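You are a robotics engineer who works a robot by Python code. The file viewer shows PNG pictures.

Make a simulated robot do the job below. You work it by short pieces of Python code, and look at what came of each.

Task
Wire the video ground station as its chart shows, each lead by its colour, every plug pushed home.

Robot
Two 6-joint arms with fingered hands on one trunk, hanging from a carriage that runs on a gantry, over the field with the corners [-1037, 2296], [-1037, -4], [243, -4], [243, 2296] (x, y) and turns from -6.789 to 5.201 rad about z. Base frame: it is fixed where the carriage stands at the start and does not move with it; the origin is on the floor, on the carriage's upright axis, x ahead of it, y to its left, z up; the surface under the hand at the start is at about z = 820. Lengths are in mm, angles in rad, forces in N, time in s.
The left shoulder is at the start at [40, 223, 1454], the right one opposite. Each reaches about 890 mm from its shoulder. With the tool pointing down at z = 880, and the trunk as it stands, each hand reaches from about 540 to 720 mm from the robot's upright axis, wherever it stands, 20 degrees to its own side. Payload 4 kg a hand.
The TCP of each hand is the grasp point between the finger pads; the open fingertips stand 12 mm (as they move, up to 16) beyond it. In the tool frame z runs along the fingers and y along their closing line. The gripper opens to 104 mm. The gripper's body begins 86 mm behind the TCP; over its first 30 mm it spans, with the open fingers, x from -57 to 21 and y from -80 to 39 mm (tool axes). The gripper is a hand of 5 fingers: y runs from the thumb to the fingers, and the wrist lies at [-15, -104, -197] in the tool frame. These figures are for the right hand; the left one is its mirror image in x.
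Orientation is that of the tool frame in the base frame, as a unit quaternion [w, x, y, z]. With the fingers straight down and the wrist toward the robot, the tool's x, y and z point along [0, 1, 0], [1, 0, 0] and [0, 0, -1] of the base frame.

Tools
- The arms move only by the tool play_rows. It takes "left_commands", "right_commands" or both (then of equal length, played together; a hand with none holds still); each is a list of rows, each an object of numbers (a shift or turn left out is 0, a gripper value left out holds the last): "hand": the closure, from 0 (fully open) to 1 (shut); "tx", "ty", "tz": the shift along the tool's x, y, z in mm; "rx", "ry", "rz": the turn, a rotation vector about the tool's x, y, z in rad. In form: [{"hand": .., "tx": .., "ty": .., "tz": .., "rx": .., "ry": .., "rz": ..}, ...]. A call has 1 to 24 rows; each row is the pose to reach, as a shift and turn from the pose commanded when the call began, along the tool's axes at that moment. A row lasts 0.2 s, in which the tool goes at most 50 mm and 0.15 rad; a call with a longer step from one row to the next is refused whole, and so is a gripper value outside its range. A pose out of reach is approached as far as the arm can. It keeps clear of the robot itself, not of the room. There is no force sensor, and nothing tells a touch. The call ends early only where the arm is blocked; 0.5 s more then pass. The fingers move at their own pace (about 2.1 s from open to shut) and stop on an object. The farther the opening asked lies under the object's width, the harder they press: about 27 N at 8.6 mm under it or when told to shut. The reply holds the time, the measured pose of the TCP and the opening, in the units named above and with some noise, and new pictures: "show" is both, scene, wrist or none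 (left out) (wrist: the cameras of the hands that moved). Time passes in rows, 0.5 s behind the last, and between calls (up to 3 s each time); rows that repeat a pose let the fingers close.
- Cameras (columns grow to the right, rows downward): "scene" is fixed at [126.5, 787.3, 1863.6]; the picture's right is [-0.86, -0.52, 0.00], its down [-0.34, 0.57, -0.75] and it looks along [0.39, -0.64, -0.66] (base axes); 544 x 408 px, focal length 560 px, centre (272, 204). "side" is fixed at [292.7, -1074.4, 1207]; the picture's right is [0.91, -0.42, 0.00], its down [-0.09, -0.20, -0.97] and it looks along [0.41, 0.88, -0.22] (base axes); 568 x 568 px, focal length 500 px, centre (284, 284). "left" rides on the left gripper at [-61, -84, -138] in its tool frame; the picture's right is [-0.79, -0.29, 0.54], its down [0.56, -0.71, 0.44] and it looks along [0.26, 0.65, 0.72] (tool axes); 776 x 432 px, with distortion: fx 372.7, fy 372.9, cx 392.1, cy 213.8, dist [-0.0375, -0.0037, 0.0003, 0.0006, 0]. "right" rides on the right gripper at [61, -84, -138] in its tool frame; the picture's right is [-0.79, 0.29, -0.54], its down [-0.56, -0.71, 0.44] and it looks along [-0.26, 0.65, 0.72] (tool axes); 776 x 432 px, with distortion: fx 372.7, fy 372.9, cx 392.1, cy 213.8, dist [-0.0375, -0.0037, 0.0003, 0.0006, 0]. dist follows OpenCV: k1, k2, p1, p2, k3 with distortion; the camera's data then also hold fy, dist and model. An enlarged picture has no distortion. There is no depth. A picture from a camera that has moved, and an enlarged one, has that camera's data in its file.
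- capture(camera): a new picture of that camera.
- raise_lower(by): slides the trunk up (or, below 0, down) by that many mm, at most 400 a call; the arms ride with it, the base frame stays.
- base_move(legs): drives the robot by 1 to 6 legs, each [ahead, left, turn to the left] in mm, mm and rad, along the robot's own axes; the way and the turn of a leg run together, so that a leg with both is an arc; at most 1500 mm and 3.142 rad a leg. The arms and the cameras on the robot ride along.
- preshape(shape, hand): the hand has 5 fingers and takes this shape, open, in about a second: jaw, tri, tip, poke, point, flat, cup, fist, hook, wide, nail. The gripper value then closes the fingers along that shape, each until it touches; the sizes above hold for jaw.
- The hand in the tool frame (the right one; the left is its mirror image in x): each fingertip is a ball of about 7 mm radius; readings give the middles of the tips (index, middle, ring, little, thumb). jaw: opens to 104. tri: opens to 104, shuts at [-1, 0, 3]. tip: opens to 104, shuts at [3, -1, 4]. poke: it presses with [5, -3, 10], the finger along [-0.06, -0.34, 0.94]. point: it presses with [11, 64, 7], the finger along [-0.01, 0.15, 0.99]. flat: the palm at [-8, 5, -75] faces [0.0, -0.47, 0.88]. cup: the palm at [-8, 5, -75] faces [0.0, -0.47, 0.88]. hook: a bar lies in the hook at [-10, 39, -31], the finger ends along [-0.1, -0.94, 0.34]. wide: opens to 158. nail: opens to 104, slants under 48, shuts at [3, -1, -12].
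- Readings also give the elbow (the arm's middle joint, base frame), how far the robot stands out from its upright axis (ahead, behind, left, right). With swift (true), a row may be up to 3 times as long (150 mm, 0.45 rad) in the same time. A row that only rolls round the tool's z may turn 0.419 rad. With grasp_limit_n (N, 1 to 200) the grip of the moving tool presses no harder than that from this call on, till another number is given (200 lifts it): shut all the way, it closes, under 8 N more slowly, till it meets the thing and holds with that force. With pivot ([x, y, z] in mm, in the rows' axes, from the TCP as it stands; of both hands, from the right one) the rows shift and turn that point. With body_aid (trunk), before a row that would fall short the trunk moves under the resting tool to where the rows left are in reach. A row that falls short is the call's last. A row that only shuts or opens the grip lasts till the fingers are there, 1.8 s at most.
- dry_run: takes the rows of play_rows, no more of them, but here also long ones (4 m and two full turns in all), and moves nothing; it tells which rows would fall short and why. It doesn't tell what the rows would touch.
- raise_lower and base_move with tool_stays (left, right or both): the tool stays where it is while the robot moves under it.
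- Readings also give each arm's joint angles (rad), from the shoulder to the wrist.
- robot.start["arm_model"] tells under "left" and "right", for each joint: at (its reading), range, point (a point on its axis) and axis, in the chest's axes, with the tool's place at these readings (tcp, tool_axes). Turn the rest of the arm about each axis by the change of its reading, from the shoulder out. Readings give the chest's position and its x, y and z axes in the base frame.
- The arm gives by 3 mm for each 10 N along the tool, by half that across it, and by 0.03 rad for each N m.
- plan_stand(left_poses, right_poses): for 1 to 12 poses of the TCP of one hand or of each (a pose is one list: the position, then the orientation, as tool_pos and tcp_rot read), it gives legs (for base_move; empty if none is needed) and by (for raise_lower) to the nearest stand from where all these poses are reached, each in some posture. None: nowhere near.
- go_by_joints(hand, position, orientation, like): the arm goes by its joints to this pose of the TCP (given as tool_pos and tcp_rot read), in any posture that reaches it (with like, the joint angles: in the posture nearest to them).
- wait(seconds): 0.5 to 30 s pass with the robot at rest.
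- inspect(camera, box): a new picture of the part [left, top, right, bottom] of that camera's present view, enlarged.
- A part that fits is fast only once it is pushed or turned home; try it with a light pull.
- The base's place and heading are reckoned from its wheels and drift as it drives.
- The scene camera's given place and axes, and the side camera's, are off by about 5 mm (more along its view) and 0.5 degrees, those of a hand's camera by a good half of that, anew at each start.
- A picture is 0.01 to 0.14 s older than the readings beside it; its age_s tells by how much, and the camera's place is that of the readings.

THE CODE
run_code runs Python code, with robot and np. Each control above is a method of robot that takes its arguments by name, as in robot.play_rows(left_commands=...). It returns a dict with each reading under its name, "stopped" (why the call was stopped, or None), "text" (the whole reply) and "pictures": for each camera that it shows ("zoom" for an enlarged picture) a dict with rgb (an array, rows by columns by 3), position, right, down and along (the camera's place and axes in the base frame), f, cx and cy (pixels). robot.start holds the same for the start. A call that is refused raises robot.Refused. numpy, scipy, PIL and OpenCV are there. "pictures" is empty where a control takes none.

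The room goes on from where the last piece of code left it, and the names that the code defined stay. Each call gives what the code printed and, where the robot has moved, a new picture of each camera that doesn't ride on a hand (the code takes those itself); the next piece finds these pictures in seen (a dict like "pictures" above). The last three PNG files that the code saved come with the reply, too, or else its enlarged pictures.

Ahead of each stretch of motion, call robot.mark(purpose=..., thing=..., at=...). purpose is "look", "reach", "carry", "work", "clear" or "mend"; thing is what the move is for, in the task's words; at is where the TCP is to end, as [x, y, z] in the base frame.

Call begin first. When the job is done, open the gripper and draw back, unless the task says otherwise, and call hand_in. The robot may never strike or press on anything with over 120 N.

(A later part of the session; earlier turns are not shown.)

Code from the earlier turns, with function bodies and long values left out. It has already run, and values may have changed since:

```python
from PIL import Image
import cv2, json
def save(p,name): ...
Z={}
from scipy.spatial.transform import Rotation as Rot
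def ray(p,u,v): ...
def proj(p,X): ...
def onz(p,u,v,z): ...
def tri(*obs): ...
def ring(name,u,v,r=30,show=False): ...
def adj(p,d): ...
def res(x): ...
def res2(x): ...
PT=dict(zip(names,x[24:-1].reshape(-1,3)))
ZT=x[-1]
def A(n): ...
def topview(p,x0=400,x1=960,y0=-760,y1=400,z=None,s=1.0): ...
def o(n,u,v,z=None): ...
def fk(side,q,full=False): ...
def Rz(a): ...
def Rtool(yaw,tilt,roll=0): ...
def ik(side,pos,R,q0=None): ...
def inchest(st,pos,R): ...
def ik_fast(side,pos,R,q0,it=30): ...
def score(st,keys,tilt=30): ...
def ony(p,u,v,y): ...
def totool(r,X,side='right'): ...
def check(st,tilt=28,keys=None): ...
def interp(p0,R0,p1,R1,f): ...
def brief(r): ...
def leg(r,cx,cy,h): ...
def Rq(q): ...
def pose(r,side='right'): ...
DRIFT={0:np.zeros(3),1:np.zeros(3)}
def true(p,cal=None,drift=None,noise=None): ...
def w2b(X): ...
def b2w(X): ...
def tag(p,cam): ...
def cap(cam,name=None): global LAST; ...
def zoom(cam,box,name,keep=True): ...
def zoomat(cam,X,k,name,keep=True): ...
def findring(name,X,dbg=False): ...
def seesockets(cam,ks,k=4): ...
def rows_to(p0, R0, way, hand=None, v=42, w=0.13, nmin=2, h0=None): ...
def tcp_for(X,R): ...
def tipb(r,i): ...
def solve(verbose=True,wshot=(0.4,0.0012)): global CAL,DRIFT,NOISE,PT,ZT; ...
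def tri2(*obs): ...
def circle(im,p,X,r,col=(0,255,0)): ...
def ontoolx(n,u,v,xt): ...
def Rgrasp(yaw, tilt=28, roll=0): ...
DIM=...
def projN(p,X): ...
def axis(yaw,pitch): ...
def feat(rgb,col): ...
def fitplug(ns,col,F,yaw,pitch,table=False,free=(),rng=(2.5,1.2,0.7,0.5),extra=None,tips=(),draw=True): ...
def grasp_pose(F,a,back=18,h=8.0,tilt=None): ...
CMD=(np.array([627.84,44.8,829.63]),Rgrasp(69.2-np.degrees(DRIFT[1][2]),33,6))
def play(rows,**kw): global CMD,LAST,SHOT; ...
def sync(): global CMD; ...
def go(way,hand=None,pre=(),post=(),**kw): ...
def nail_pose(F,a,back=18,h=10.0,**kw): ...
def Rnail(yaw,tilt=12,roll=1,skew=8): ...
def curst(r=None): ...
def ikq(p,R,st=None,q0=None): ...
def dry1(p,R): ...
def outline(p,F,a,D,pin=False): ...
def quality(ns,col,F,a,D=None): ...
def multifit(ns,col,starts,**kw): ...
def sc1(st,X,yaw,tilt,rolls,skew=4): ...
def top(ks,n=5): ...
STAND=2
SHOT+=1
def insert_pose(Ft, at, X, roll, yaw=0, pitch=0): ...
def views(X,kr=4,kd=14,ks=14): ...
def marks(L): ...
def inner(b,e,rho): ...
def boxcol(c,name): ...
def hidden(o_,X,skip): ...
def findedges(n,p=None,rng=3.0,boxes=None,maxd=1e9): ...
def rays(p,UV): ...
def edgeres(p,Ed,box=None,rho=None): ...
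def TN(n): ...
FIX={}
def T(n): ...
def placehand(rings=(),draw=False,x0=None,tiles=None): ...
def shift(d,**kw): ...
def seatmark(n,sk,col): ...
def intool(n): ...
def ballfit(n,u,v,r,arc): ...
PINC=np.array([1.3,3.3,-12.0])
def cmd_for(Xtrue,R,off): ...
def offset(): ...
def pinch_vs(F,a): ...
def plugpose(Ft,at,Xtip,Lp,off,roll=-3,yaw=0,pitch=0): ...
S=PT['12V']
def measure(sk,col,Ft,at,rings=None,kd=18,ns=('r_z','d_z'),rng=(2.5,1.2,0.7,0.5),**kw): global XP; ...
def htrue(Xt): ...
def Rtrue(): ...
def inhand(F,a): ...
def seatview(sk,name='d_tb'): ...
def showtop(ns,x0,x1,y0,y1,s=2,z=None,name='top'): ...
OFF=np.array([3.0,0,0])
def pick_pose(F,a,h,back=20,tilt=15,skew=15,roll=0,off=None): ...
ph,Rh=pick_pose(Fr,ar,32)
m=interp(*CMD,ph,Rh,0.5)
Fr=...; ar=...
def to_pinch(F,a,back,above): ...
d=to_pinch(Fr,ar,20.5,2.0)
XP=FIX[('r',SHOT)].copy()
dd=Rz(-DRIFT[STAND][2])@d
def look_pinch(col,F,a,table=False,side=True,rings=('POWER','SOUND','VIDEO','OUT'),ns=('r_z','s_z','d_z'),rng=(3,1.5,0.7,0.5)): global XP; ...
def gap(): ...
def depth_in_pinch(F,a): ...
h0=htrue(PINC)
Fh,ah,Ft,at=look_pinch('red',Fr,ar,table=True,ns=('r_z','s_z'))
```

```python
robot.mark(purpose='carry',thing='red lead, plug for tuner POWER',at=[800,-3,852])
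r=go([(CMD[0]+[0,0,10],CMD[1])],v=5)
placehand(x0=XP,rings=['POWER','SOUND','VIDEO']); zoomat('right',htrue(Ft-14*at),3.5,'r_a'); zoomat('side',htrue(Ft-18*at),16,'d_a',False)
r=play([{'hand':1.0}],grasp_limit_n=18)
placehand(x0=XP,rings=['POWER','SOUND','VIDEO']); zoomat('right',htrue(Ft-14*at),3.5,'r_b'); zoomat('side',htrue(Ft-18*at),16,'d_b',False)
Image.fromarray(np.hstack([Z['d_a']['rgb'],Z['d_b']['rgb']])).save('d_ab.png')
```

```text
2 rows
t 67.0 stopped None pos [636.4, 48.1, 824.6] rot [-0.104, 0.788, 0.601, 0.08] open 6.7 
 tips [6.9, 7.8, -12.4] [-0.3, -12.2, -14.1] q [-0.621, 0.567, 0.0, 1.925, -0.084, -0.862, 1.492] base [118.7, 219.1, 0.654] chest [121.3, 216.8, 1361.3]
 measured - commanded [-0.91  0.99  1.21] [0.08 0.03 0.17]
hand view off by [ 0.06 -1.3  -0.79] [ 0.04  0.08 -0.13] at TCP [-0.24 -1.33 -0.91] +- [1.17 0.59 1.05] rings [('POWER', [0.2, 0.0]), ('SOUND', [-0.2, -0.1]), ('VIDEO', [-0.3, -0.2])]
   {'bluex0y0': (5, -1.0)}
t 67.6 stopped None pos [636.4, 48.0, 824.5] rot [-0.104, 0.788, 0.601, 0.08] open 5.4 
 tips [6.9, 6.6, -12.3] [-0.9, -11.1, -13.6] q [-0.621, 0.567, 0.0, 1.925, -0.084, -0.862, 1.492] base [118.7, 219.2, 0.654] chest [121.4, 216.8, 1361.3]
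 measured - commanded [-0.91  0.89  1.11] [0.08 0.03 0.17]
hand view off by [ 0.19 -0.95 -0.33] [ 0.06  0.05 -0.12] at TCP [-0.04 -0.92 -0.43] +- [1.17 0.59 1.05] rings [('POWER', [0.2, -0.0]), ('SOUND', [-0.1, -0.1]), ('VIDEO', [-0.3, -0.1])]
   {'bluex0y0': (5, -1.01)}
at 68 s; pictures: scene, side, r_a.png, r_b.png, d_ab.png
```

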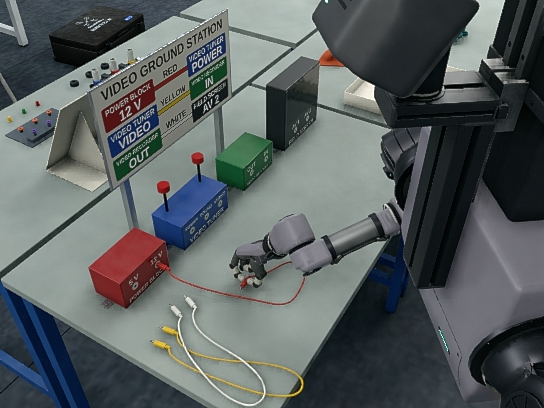

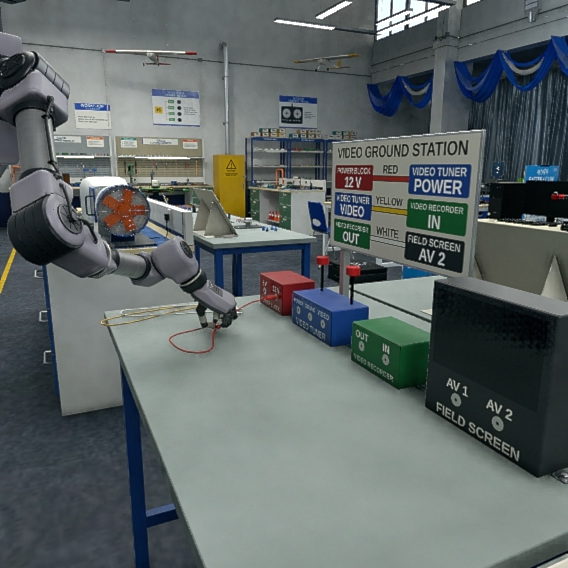

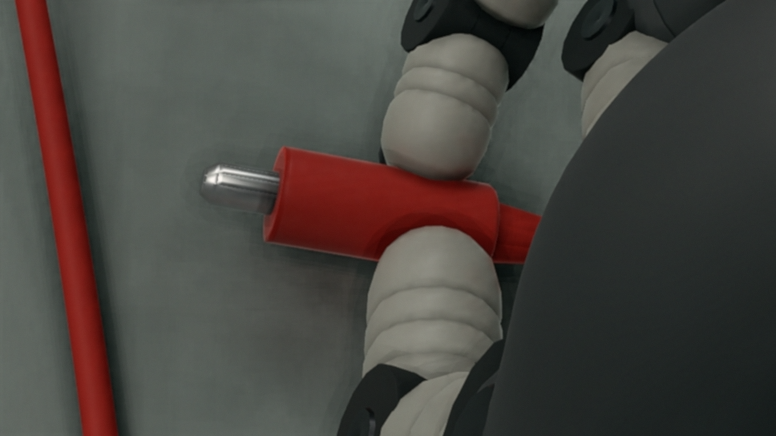

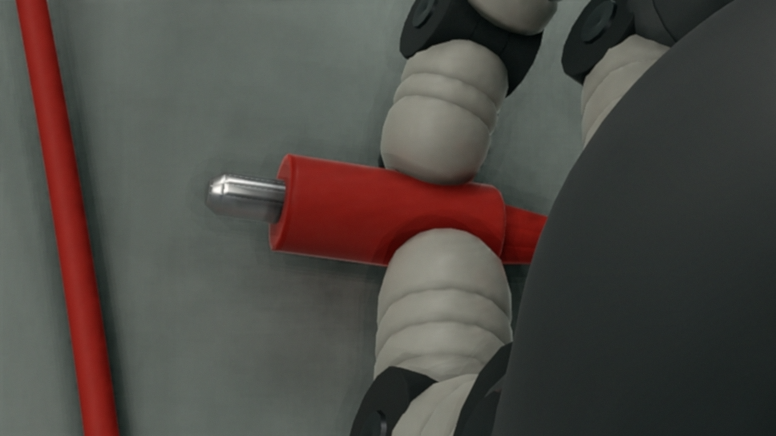

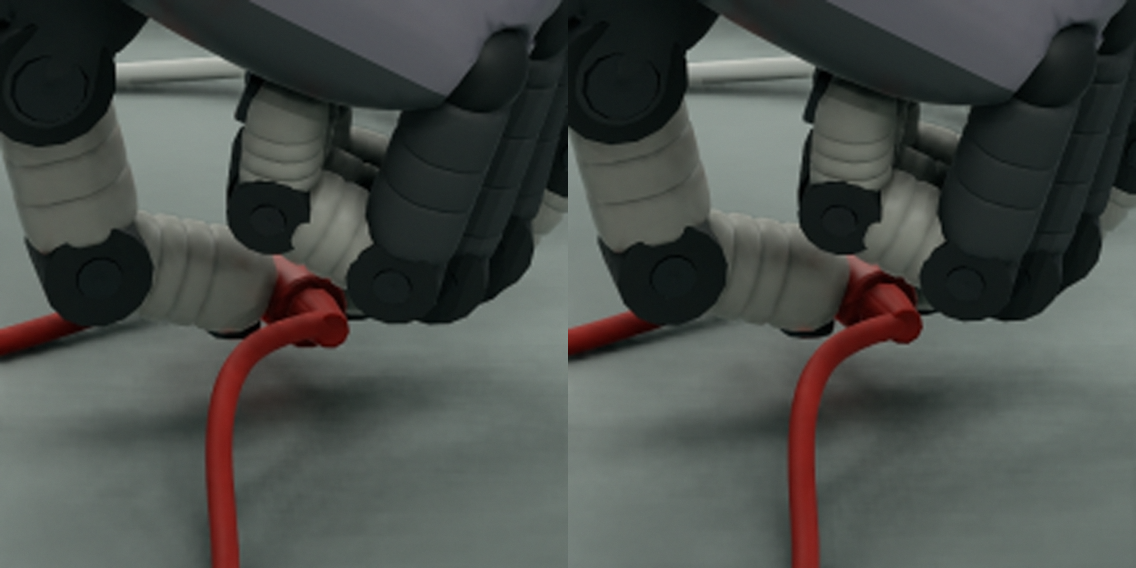

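```python
t_,s_=np.radians(10),np.radians(-17); at=np.array([np.cos(t_)*np.cos(s_),np.cos(t_)*np.sin(s_),np.sin(t_)])
Z['r_z']=Z['r_b']; F0=htrue([19.3,-3.5,-5.5]); a0=Rtrue()@at
def pinchprior(e,se=0.7):
    P0=htrue(PINC); R=Rtrue()
    def g(F,a,D):
        w=P0-F; w=w-a*(w@a); return np.array([(w@R[:,2]+e)/se])
    return g
Fh,ah=fitplug(['r_z'],'red',F0,np.degrees(np.arctan2(a0[1],a0[0])),np.degrees(np.arcsin(a0[2])),rng=(3,1.5,0.7,0.5),extra=pinchprior(3.5),draw=False)
Ft,at=inhand(Fh,ah); off=offset(); print(off)
S=PT['POWER']; off=off+[4.5,1,0.8]
pi_,Ri=plugpose(Ft,at,S-[10,0,0],9,off); m=interp(*CMD,pi_,Ri,0.15); m2=interp(*CMD,pi_,Ri,0.75)
robot.mark(purpose='carry',thing='red lead, plug for tuner POWER',at=pi_.tolist())
r=go([(m[0]+[-10,0,35],m[1]),(m2[0]+[0,0,22],m2[1]),(pi_,Ri)],v=28,w=0.12)
XP=np.array([4.5,0,0.5,0,0,0.]); Fh,ah,Ft,at=measure('POWER','red',Ft,at)
```

```text
red face [638.9   65.41 830.34] yaw 88.6 pitch -7.0 {} tip [639.12  74.34 829.25] used [41] inl 26 sd [0.17 0.12 0.41] [0.59 1.29]
 in hand: face [16.64 -1.76 -1.86] tilt 22.1 skew -14.0; pinch: behind face 18.7, above axis 3.3, left of axis -1.2
[-0.88  0.45  0.82]
13 rows
t 70.7 stopped None pos [797.7, -5.9, 854.4] rot [0.047, 0.973, -0.106, 0.2] open 5.1 
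 tips [6.9, 6.6, -12.3] [-0.3, -12.3, -13.0] q [0.194, 0.38, 0.0, 1.21, -0.379, -1.669, 2.466] base [118.7, 219.1, 0.654] chest [121.3, 216.6, 1361.3]
 measured - commanded [-0.34  0.18  0.41] [ 0.08 -0.17 -0.07]
hand view off by [3.63 0.   0.92] [-0.05 -0.04  0.03] at TCP [ 3.78 -0.15  0.98] +- [0.75 0.2  0.92] rings []
   {'bluex1z1': (23, -0.01), 'bluex1y1': (7, 0.01), 'bluey0z1': (2, 0.12), 'greenx1y1': (3, 0.07)}
red face [819.25  -5.93 862.12] yaw 1.0 pitch 4.2 {} tip [828.22  -5.77 862.78] used [33, 23] inl 37 sd [0.05 0.06 0.07] [0.22 0.19]
TIP - SOCKET [-6.78 -2.3  -1.06] FACE - SOCKET [-15.76  -2.46  -1.71]
 in hand: face [18.14 -1.53 -1.05] tilt 18.1 skew -14.2; pinch: behind face 20.0, above axis 5.0, left of axis 0.2
at 71 s; pictures: scene, side, r_z.png, d_z.png
```

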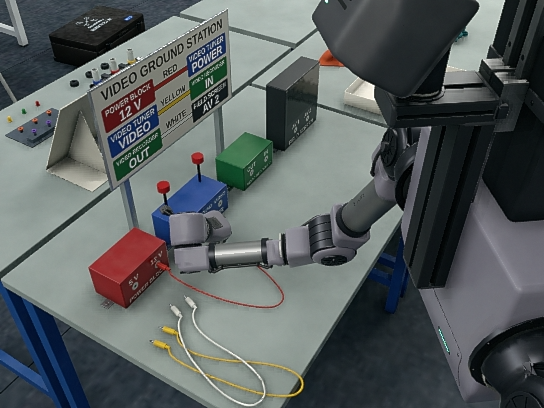

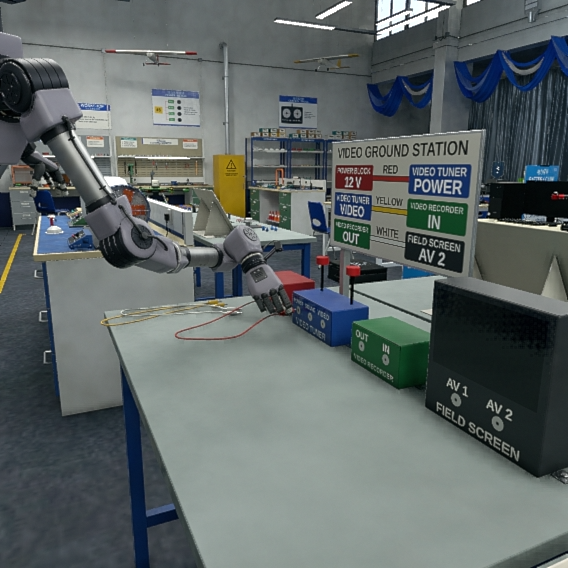

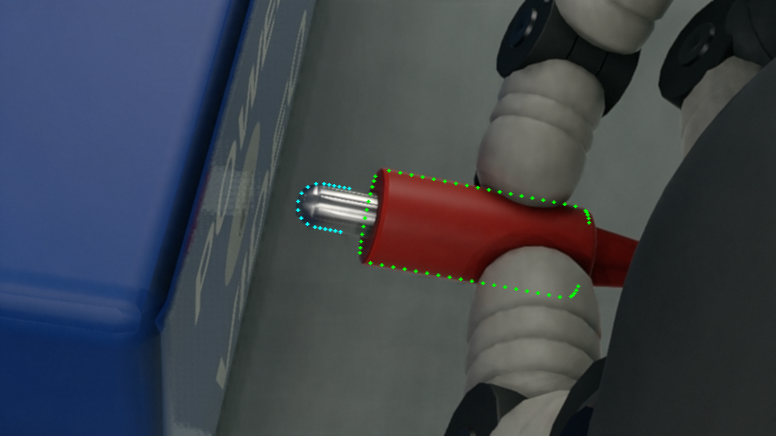

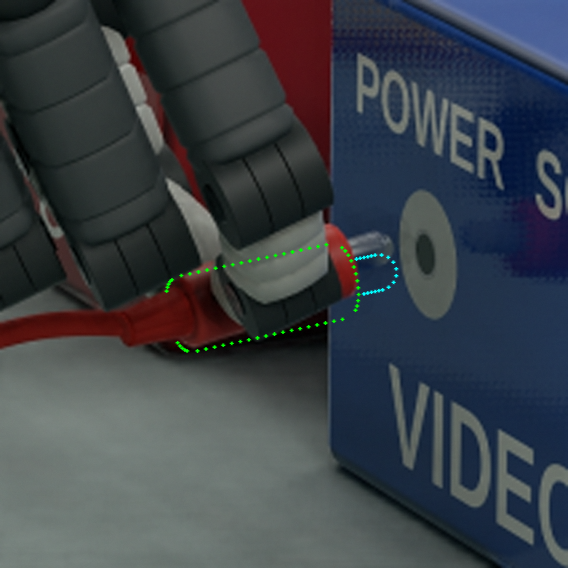

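```python
print('ring should be at',proj(T('r_z'),S))
Fa,e=tri2(('r_z',375,217),('d_z',336,259)); Ta,e2=tri2(('r_z',322,207),('d_z',378,247)); Ba,e3=tri2(('r_z',588,252),('d_z',190,313)); print(Fa,e,Ta,e2,Ba,e3)
d=Fa-Ba; d/=np.linalg.norm(d)
Fh,ah=fitplug(['r_z','d_z'],'red',Fa,np.degrees(np.arctan2(d[1],d[0])),np.degrees(np.arcsin(d[2])),rng=(1.2,0.7,0.5),extra=marks([('d_z',378,247,6.25,1.5),('r_z',322,207,6.25,2),('d_z',125,328,-38,2)]))
print('TIP - SOCKET',Fh+ah*9-S); Ft,at=inhand(Fh,ah); depth_in_pinch(Fh,ah)
```

```text
ring should be at [240.25 203.32]
[818.65  -4.07 864.97] [0.38 0.38] [825.62  -3.88 865.91] [0.72 0.72] [791.26  -7.14 860.47] [1.35 1.35]
red face [819.59  -4.14 864.99] yaw 4.5 pitch 9.7 {} tip [828.44  -3.44 866.5 ] used [26, 28] inl 34 sd [0.04 0.05 0.06] [0.21 0.2 ]
TIP - SOCKET [-6.57  0.03  2.67]
 in hand: face [19.27 -3.2  -3.78] tilt 12.1 skew -16.9; pinch: behind face 20.4, above axis 4.1, left of axis -0.3
thumb ball [534.15 308.38  62.81] gap 7.9, view 20 deg -> plug 4.7 mm beyond the tips
at 71 s; pictures: r_z.png, d_z.png
```

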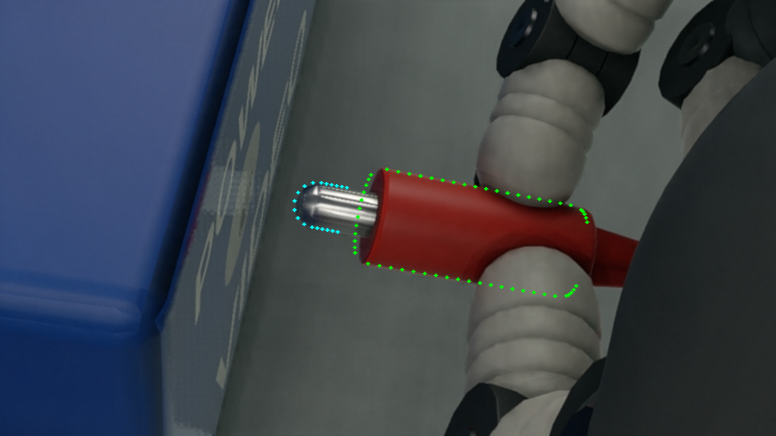

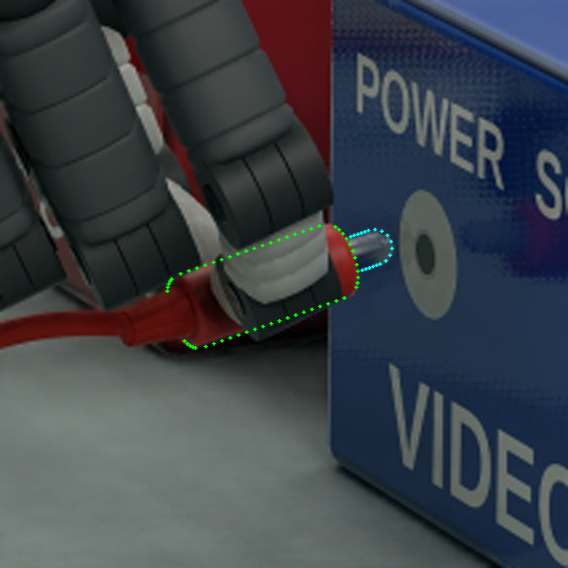

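```python
def aim(F,a,Fd,ad=np.array([1.,0,0]),roll=0):
    # commanded pose that moves the plug from (F,a) to (Fd,ad)
    v=np.cross(a,ad); Rc_=Rot.from_rotvec(np.array(ad)*np.radians(roll)).as_matrix()@Rot.from_rotvec(v/max(1e-9,np.linalg.norm(v))*np.arcsin(min(1,np.linalg.norm(v)))).as_matrix()
    Rd=Rz(-DRIFT[STAND][2]); pt=htrue([0,0,0]); d=(np.array(Fd)-F)+(Rc_-np.eye(3))@(pt-F)
    return CMD[0]+Rd@d,Rd@Rc_@Rd.T@CMD[1]
robot.mark(purpose='work',thing='red plug into tuner POWER',at=aim(Fh,ah,S)[0].tolist())
r=go([aim(Fh,ah,S-[9+2.2,0,0])],v=4,w=0.07)
Fh,ah,Ft,at=measure('POWER','red',Ft,at,rng=(2,1.2,0.7,0.5))
```

```text
3 rows
t 71.7 stopped None pos [801.5, -3.0, 856.9] rot [0.065, 0.981, -0.139, 0.114] open 5.1 
 tips [6.9, 6.6, -12.3] [-0.3, -12.3, -13.0] q [0.349, 0.379, 0.0, 1.025, -0.332, -1.773, 2.382] base [118.7, 219.1, 0.654] chest [121.3, 216.8, 1361.3]
 measured - commanded [0.82 1.03 1.12] [-0.1  -0.03 -0.04]
hand view off by [5.46 1.59 0.19] [-0.19  0.02 -0.15] at TCP [5.2  1.25 0.49] +- [0.1  0.16 0.42] rings []
   {'bluex1y1': (6, 0.02), 'bluex0z1': (27, 0.01), 'bluex1z1': (16, -0.01), 'greenx0y1': (3, -0.07), 'bluex0y1': (6, -0.07)}
red face [825.24  -2.07 863.43] yaw -0.9 pitch -1.1 {} tip [834.23  -2.21 863.25] used [26, 40] inl 48 sd [0.04 0.05 0.04] [0.22 0.14]
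TIP - SOCKET [-0.77  1.26 -0.58] FACE - SOCKET [-9.77  1.4  -0.4 ]
 in hand: face [19.72 -3.14 -3.35] tilt 13.2 skew -16.5; pinch: behind face 21.0, above axis 4.1, left of axis -0.3
at 72 s; pictures: scene, side, r_z.png, d_z.png
```

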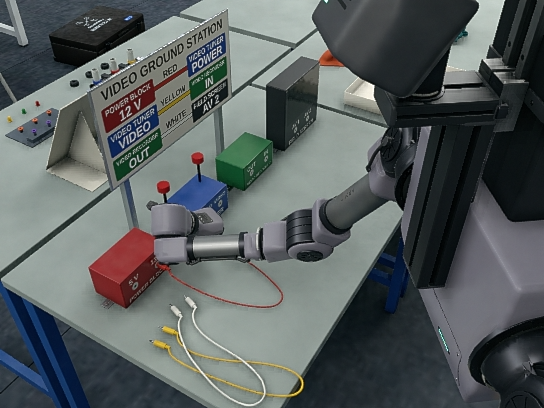

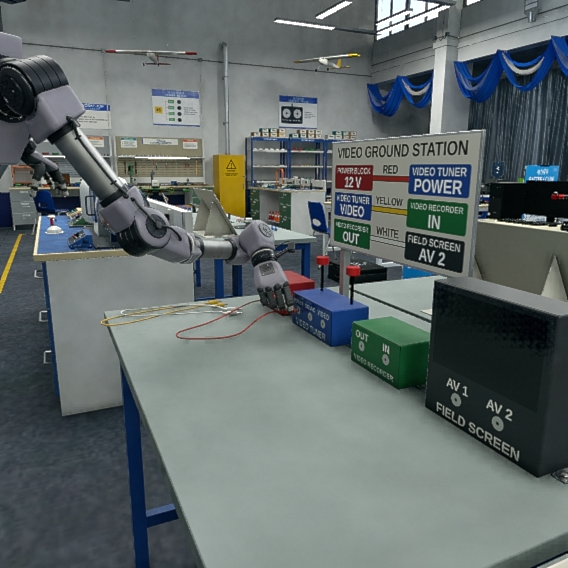

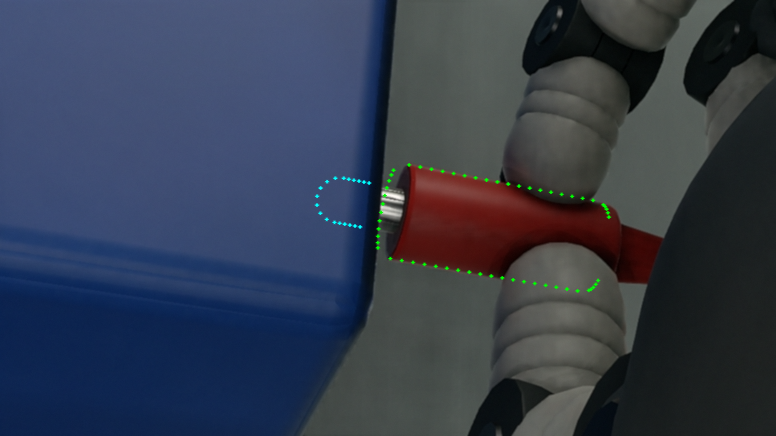

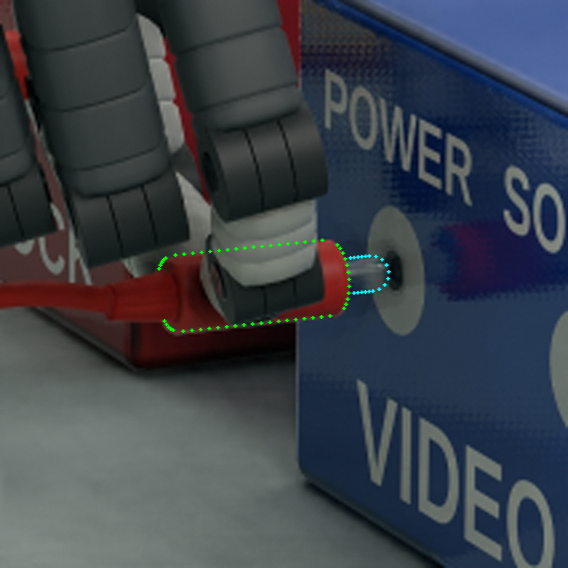

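```python
c0=CMD[0].copy(); h0=htrue(PINC)
r=go([(c0+[1.2,-1.5,0.5],CMD[1]),(c0+[4.5,-1.5,0.6],CMD[1]),(c0+[12,-1.5,1.8],CMD[1])],v=2.6,hand=1.0,grasp_limit_n=20)
Fh,ah,Ft,at=measure('POWER','red',Ft,at,rng=(3,2,1.2,0.7,0.5)); print('hand moved',htrue(PINC)-h0); seatview('POWER')
```

```text
6 rows
t 73.1 stopped None pos [807.6, -5.9, 855.8] rot [0.068, 0.981, -0.14, 0.113] open 4.6 
 tips [6.9, 6.6, -12.3] [-1.2, -12.0, -13.1] q [0.38, 0.384, 0.0, 0.977, -0.335, -1.752, 2.377] base [118.6, 219.1, 0.654] chest [119.1, 216.0, 1360.8]
 measured - commanded [-5.08 -0.37 -1.78] [-0.41  0.13 -0.2 ]
hand view off by [ 5.93  0.5  -0.18] [-0.21 -0.02 -0.12] at TCP [5.8  0.08 0.12] +- [0.09 0.13 0.36] rings []
   {'bluex1y1': (8, 0.01), 'bluex0z1': (27, 0.01), 'bluex1z1': (17, -0.01), 'greenx0y1': (4, -0.07), 'bluex0y1': (7, -0.05)}
red face [830.06  -3.65 864.01] yaw -0.1 pitch -1.4 {} tip [839.06  -3.65 863.8 ] used [19, 39] inl 40 sd [0.04 0.07 0.05] [0.27 0.15]
TIP - SOCKET [ 4.05 -0.19 -0.03] FACE - SOCKET [-4.95 -0.18  0.18]
 in hand: face [18.03 -3.07 -4.05] tilt 13.2 skew -17.4; pinch: behind face 19.2, above axis 3.8, left of axis -0.4
hand moved [ 6.58 -2.04  0.37]
at 73 s; pictures: scene, side, r_z.png, d_z.png, d_tb.png
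```

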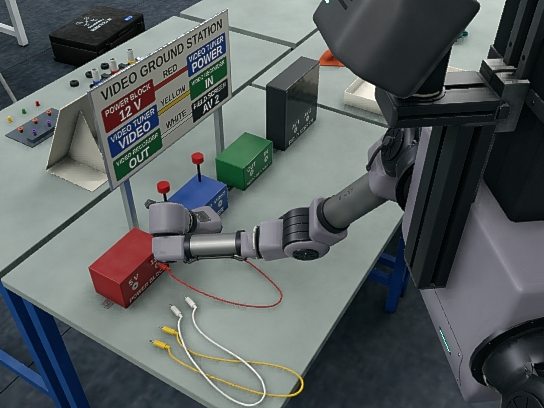

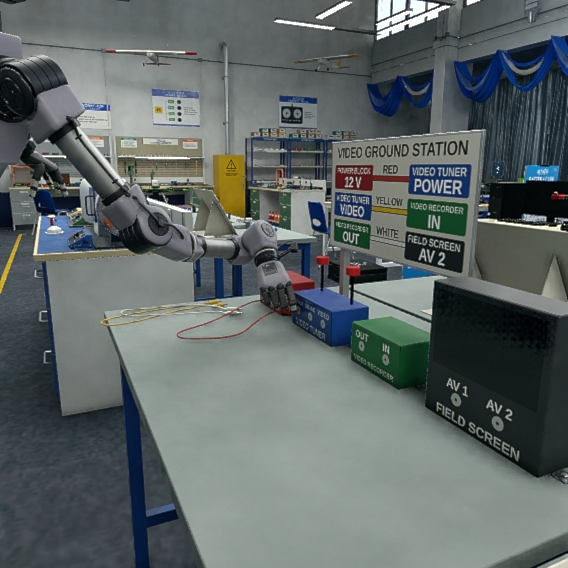

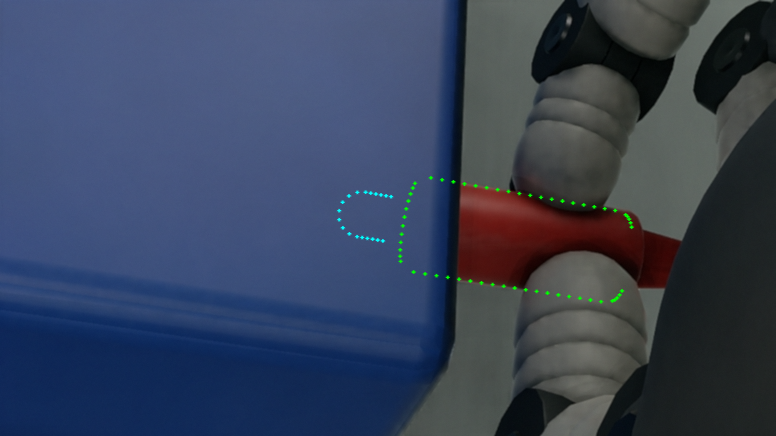

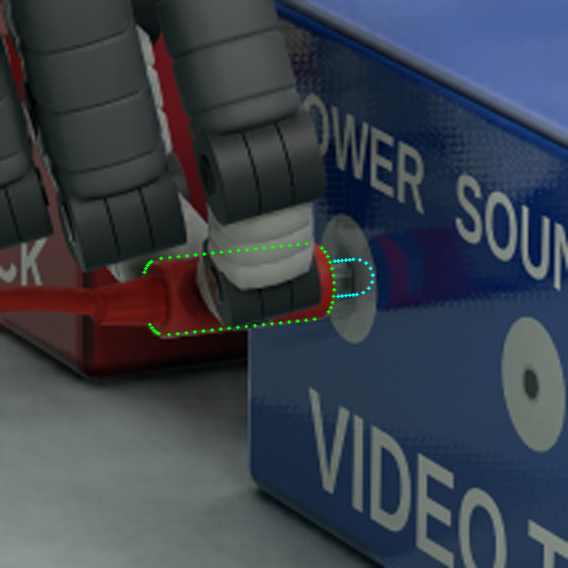

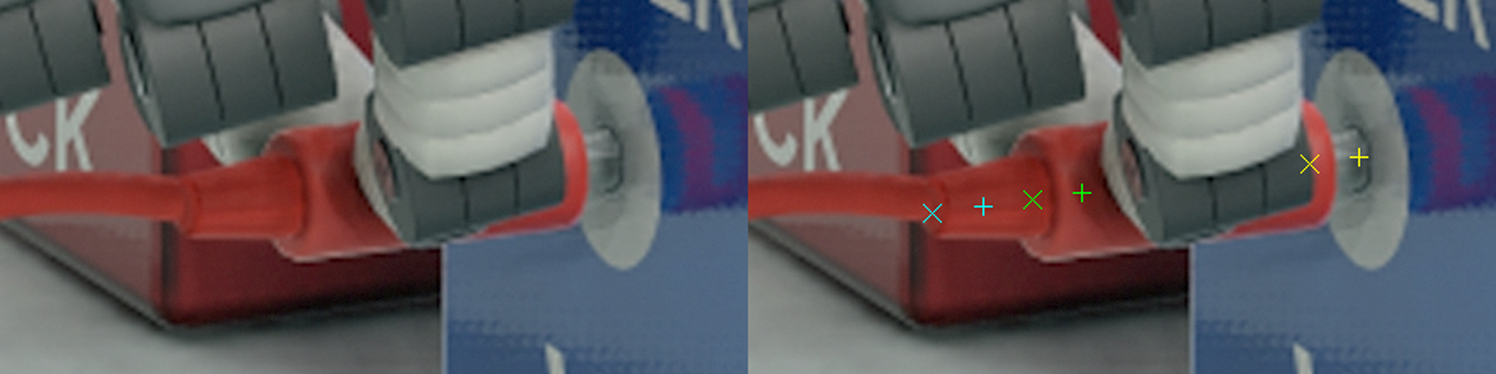

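```python
h0=htrue(PINC)
r=go([(CMD[0]+[7.5,0,0.2],CMD[1])],v=2.6)
Fh,ah,Ft,at=measure('POWER','red',Ft,at,rng=(3,2,1.2,0.7,0.5),draw=False); print('hand moved',htrue(PINC)-h0); seatview('POWER')
```

```text
3 rows
t 74.2 stopped None pos [816.1, -4.8, 856.8] rot [0.068, 0.981, -0.14, 0.113] open 3.2 
 tips [6.9, 6.6, -12.3] [-3.0, -10.1, -13.1] q [0.41, 0.386, 0.0, 0.93, -0.34, -1.731, 2.375] base [118.7, 219.1, 0.654] chest [118.9, 216.0, 1360.8]
 measured - commanded [-4.08  0.73 -0.98] [-0.41  0.13 -0.2 ]
hand view off by [ 3.17  0.25 -0.71] [-0.26 -0.12 -0.08] at TCP [ 3.35 -0.34 -0.42] +- [0.09 0.12 0.31] rings []
   {'bluex1y1': (10, -0.02), 'bluex0z1': (26, 0.0), 'bluex1z1': (18, -0.0), 'greenx0y1': (4, -0.1), 'bluex0y1': (6, -0.0)}
red face [833.73  -3.54 863.94] yaw 2.6 pitch -0.9 {} tip [842.72  -3.13 863.81] used [9, 33] inl 22 sd [0.07 0.14 0.07] [0.36 0.19]
TIP - SOCKET [ 7.72  0.34 -0.03] FACE - SOCKET [-1.27 -0.08  0.11]
 in hand: face [15.79 -2.91 -4.67] tilt 12.2 skew -20.1; pinch: behind face 16.9, above axis 3.9, left of axis -0.1
hand moved [ 5.94 -0.4  -0.14]
at 74 s; pictures: scene, side, d_tb.png
```

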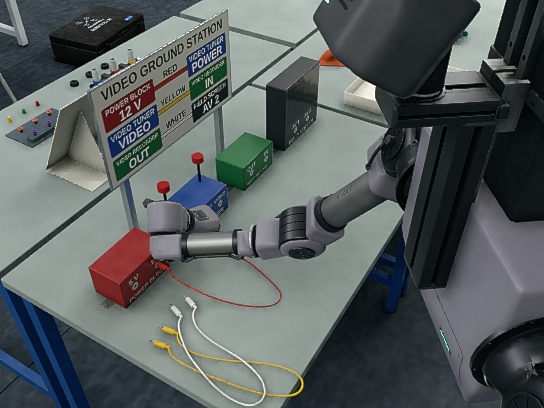

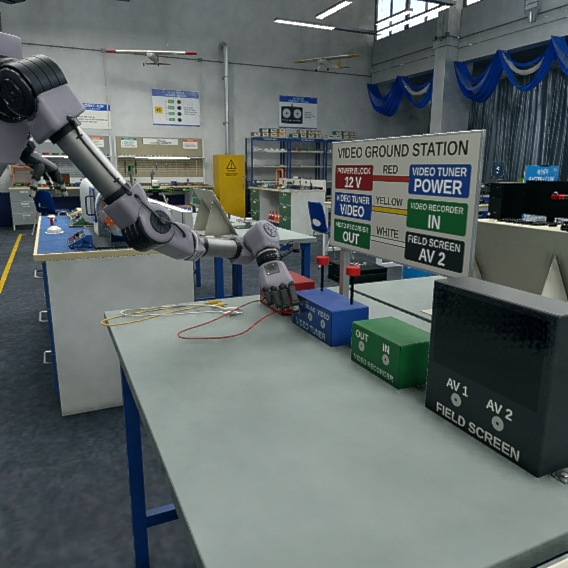

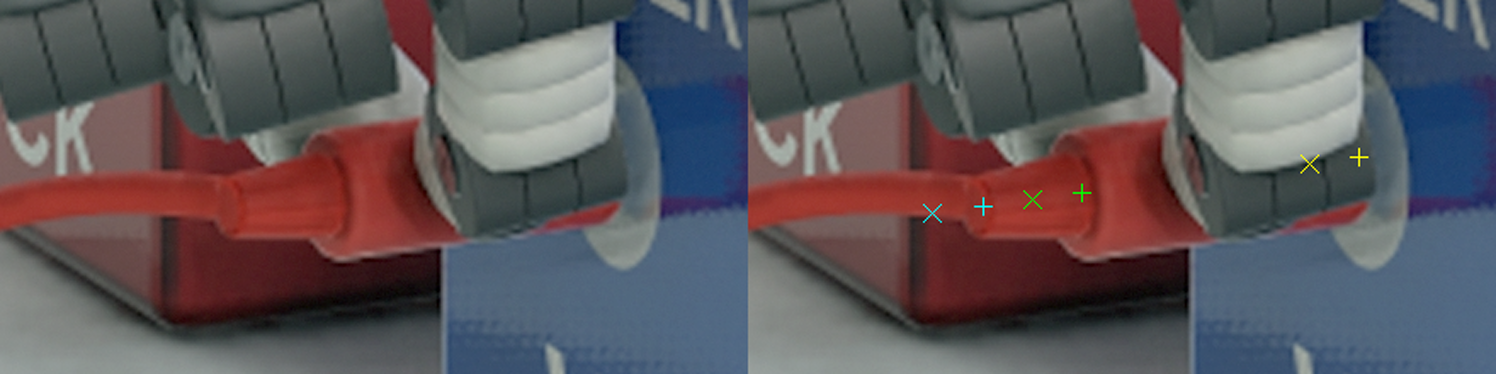

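```python
h0=htrue(PINC)
r=go([(CMD[0]+[2.6,0.4,0],CMD[1])],v=2)
Fh,ah,Ft,at=measure('POWER','red',Ft,at,rng=(2,1.2,0.7,0.5),draw=False); print('hand moved',htrue(PINC)-h0); seatview('POWER')
```

```text
2 rows
t 74.8 stopped None pos [816.1, -5.3, 856.4] rot [0.069, 0.981, -0.14, 0.112] open 3.3 
 tips [6.9, 6.6, -12.3] [-3.0, -10.1, -13.1] q [0.419, 0.384, 0.0, 0.913, -0.344, -1.726, 2.374] base [118.6, 219.2, 0.654] chest [119.0, 217.7, 1360.3]
 measured - commanded [-6.68 -0.17 -1.38] [-0.5   0.26 -0.22]
hand view off by [ 4.88 -0.19 -0.47] [-0.29 -0.14 -0.11] at TCP [ 5.07 -0.82 -0.15] +- [0.1  0.13 0.33] rings []
   {'bluex1y1': (10, -0.02), 'bluex0z1': (26, -0.0), 'bluex1z1': (20, -0.01), 'greenx0y1': (4, -0.09), 'bluex0y1': (3, 0.03)}
red face [835.37   0.04 862.52] yaw 9.6 pitch -2.4 {} tip [844.24   1.54 862.14] used [12, 30] inl 19 sd [0.1  0.26 0.11] [0.63 0.27]
TIP - SOCKET [ 9.23  5.   -1.69] FACE - SOCKET [ 0.36  3.5  -1.31]
 in hand: face [14.54 -5.99 -4.58] tilt 12.3 skew -27.5; pinch: behind face 17.2, above axis 4.2, left of axis -1.3
hand moved [ 1.88  0.35 -0.71]
at 75 s; pictures: scene, side, d_tb.png
```

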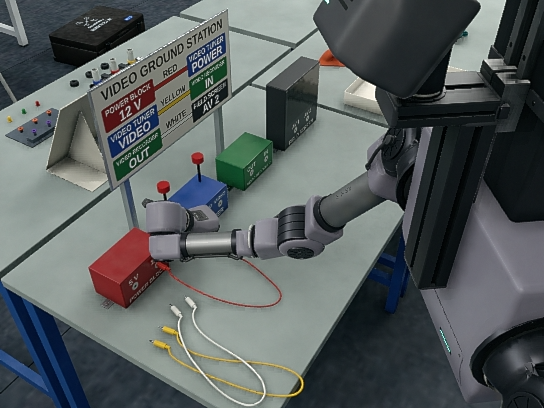

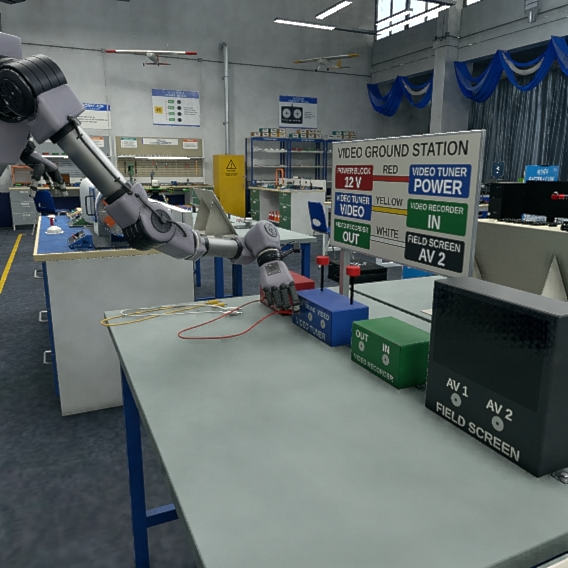

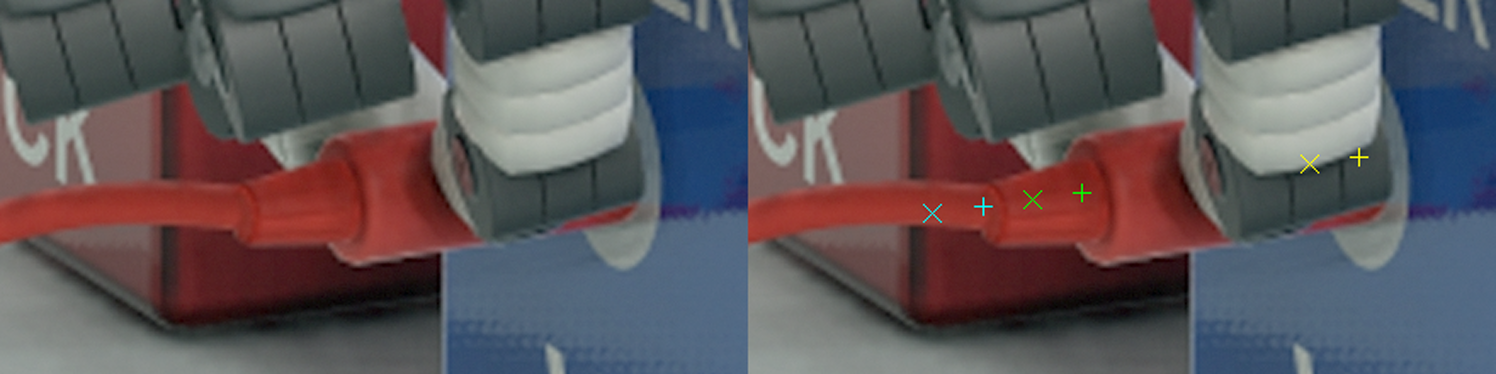

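```python
h0=htrue(PINC)
r=go([(CMD[0]+[-11,0,-1.8],CMD[1])],v=3.5)
placehand(x0=XP); print('hand moved',htrue(PINC)-h0,'pinch to socket',htrue(PINC)-S); seatview('POWER')
```

```text
5 rows
t 76.0 stopped None pos [812.9, -4.2, 856.2] rot [0.065, 0.982, -0.138, 0.115] open 2.9 
 tips [6.9, 6.6, -12.3] [0.6, -11.6, -12.9] q [0.389, 0.384, 0.0, 0.96, -0.337, -1.74, 2.377] base [118.8, 219.2, 0.654] chest [120.5, 217.2, 1361.8]
 measured - commanded [1.12 0.93 0.22] [-0.12 -0.12  0.1 ]
hand view off by [ 5.1   0.97 -0.11] [-0.27 -0.08 -0.15] at TCP [5.08 0.41 0.22] +- [0.1  0.13 0.35] rings []
   {'bluex1y1': (9, -0.0), 'bluex0z1': (27, -0.0), 'bluex1z1': (20, -0.0), 'greenx0y1': (4, -0.08), 'bluex0y1': (4, -0.02)}
hand moved [-2.26  0.9   0.79] pinch to socket [-18.5    0.27   4.37]
at 76 s; pictures: scene, side, d_tb.png
```

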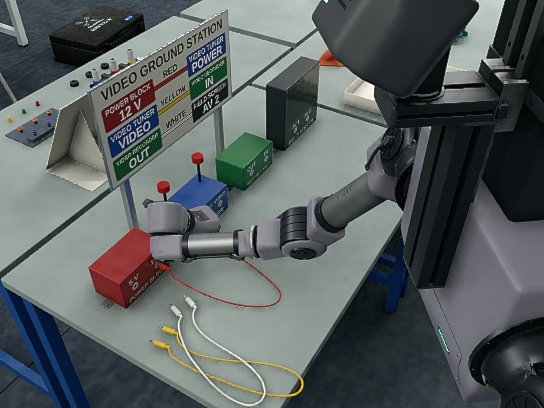

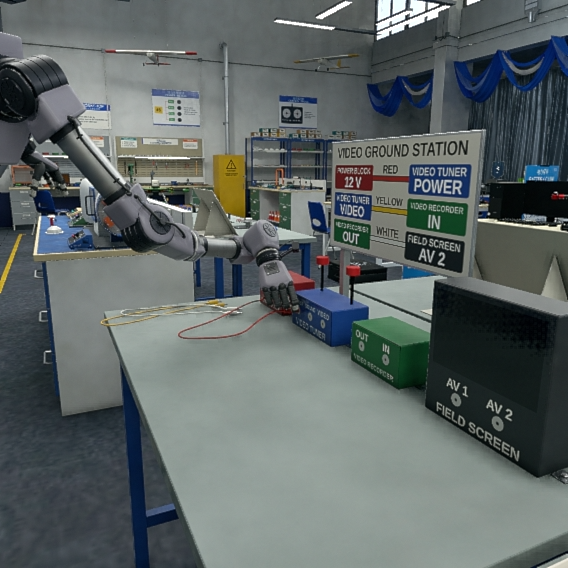

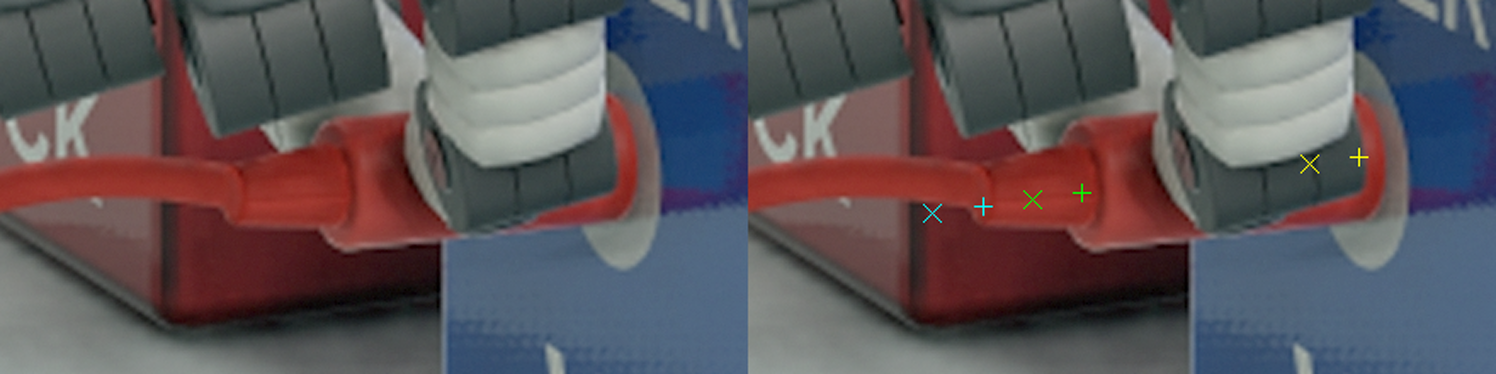

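```python
r=go([(CMD[0]+[-2.2,-0.3,-0.7],CMD[1])],v=2)
robot.mark(purpose='clear',thing='red plug in tuner POWER',at=(CMD[0]+[-22,10,40]).tolist())
r=go([(CMD[0]+[-3,0,10],CMD[1]),(CMD[0]+[-22,10,40],CMD[1])],hand=0.78,pre=[{'tx':0.01,'hand':0.78}]*2,v=16)
def seatcheck(sk,col,k=18):
    S=PT[sk]; zoomat('side',S-[16,0,0],k,'d_seat',False); zoomat('scene',S-[16,0,0],k,'s_seat',False); out=[]
    for n in ('d_seat','s_seat'):
        im=Z[n]['rgb'].copy()
        for q in outline(T(n),S,np.array([1.,0,0]),DIM[col])[0][::2]: cv2.circle(im,(int(q[0]*8),int(q[1]*8)),8,(0,255,0),-1,cv2.LINE_AA,3)
        h=im.shape[0]//2; out.append(im[h-150:h+150])
    Image.fromarray(np.hstack(out)).save('seat_'+sk+'.png')
seatcheck('POWER','red')
zoomat('scene',[700,215,826],4.5,'s_w'); zoomat('side',[715,215,826],12,'d_w')
```

```text
2 rows
t 76.5 stopped None pos [812.3, -4.1, 858.0] rot [0.064, 0.982, -0.138, 0.115] open 2.9 
 tips [6.9, 6.6, -12.3] [0.7, -11.8, -13.7] q [0.382, 0.384, 0.0, 0.969, -0.335, -1.742, 2.377] base [118.7, 219.2, 0.654] chest [120.9, 217.3, 1361.8]
 measured - commanded [2.72 1.33 2.72] [-0.01 -0.13  0.11]
5 rows
t 78.8 stopped None pos [788.4, 6.3, 896.3] rot [0.065, 0.981, -0.14, 0.115] open 23.9 
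 tips [8.0, 17.7, -11.3] [0.8, -18.8, -13.3] q [0.298, 0.393, 0.0, 1.23, -0.323, -1.927, 2.34] base [118.7, 219.2, 0.654] chest [120.2, 217.0, 1361.8]
 measured - commanded [0.82 1.73 1.02] [-0.1  -0.15 -0.14]
at 79 s; pictures: scene, side, seat_POWER.png, s_w.png, d_w.png
```

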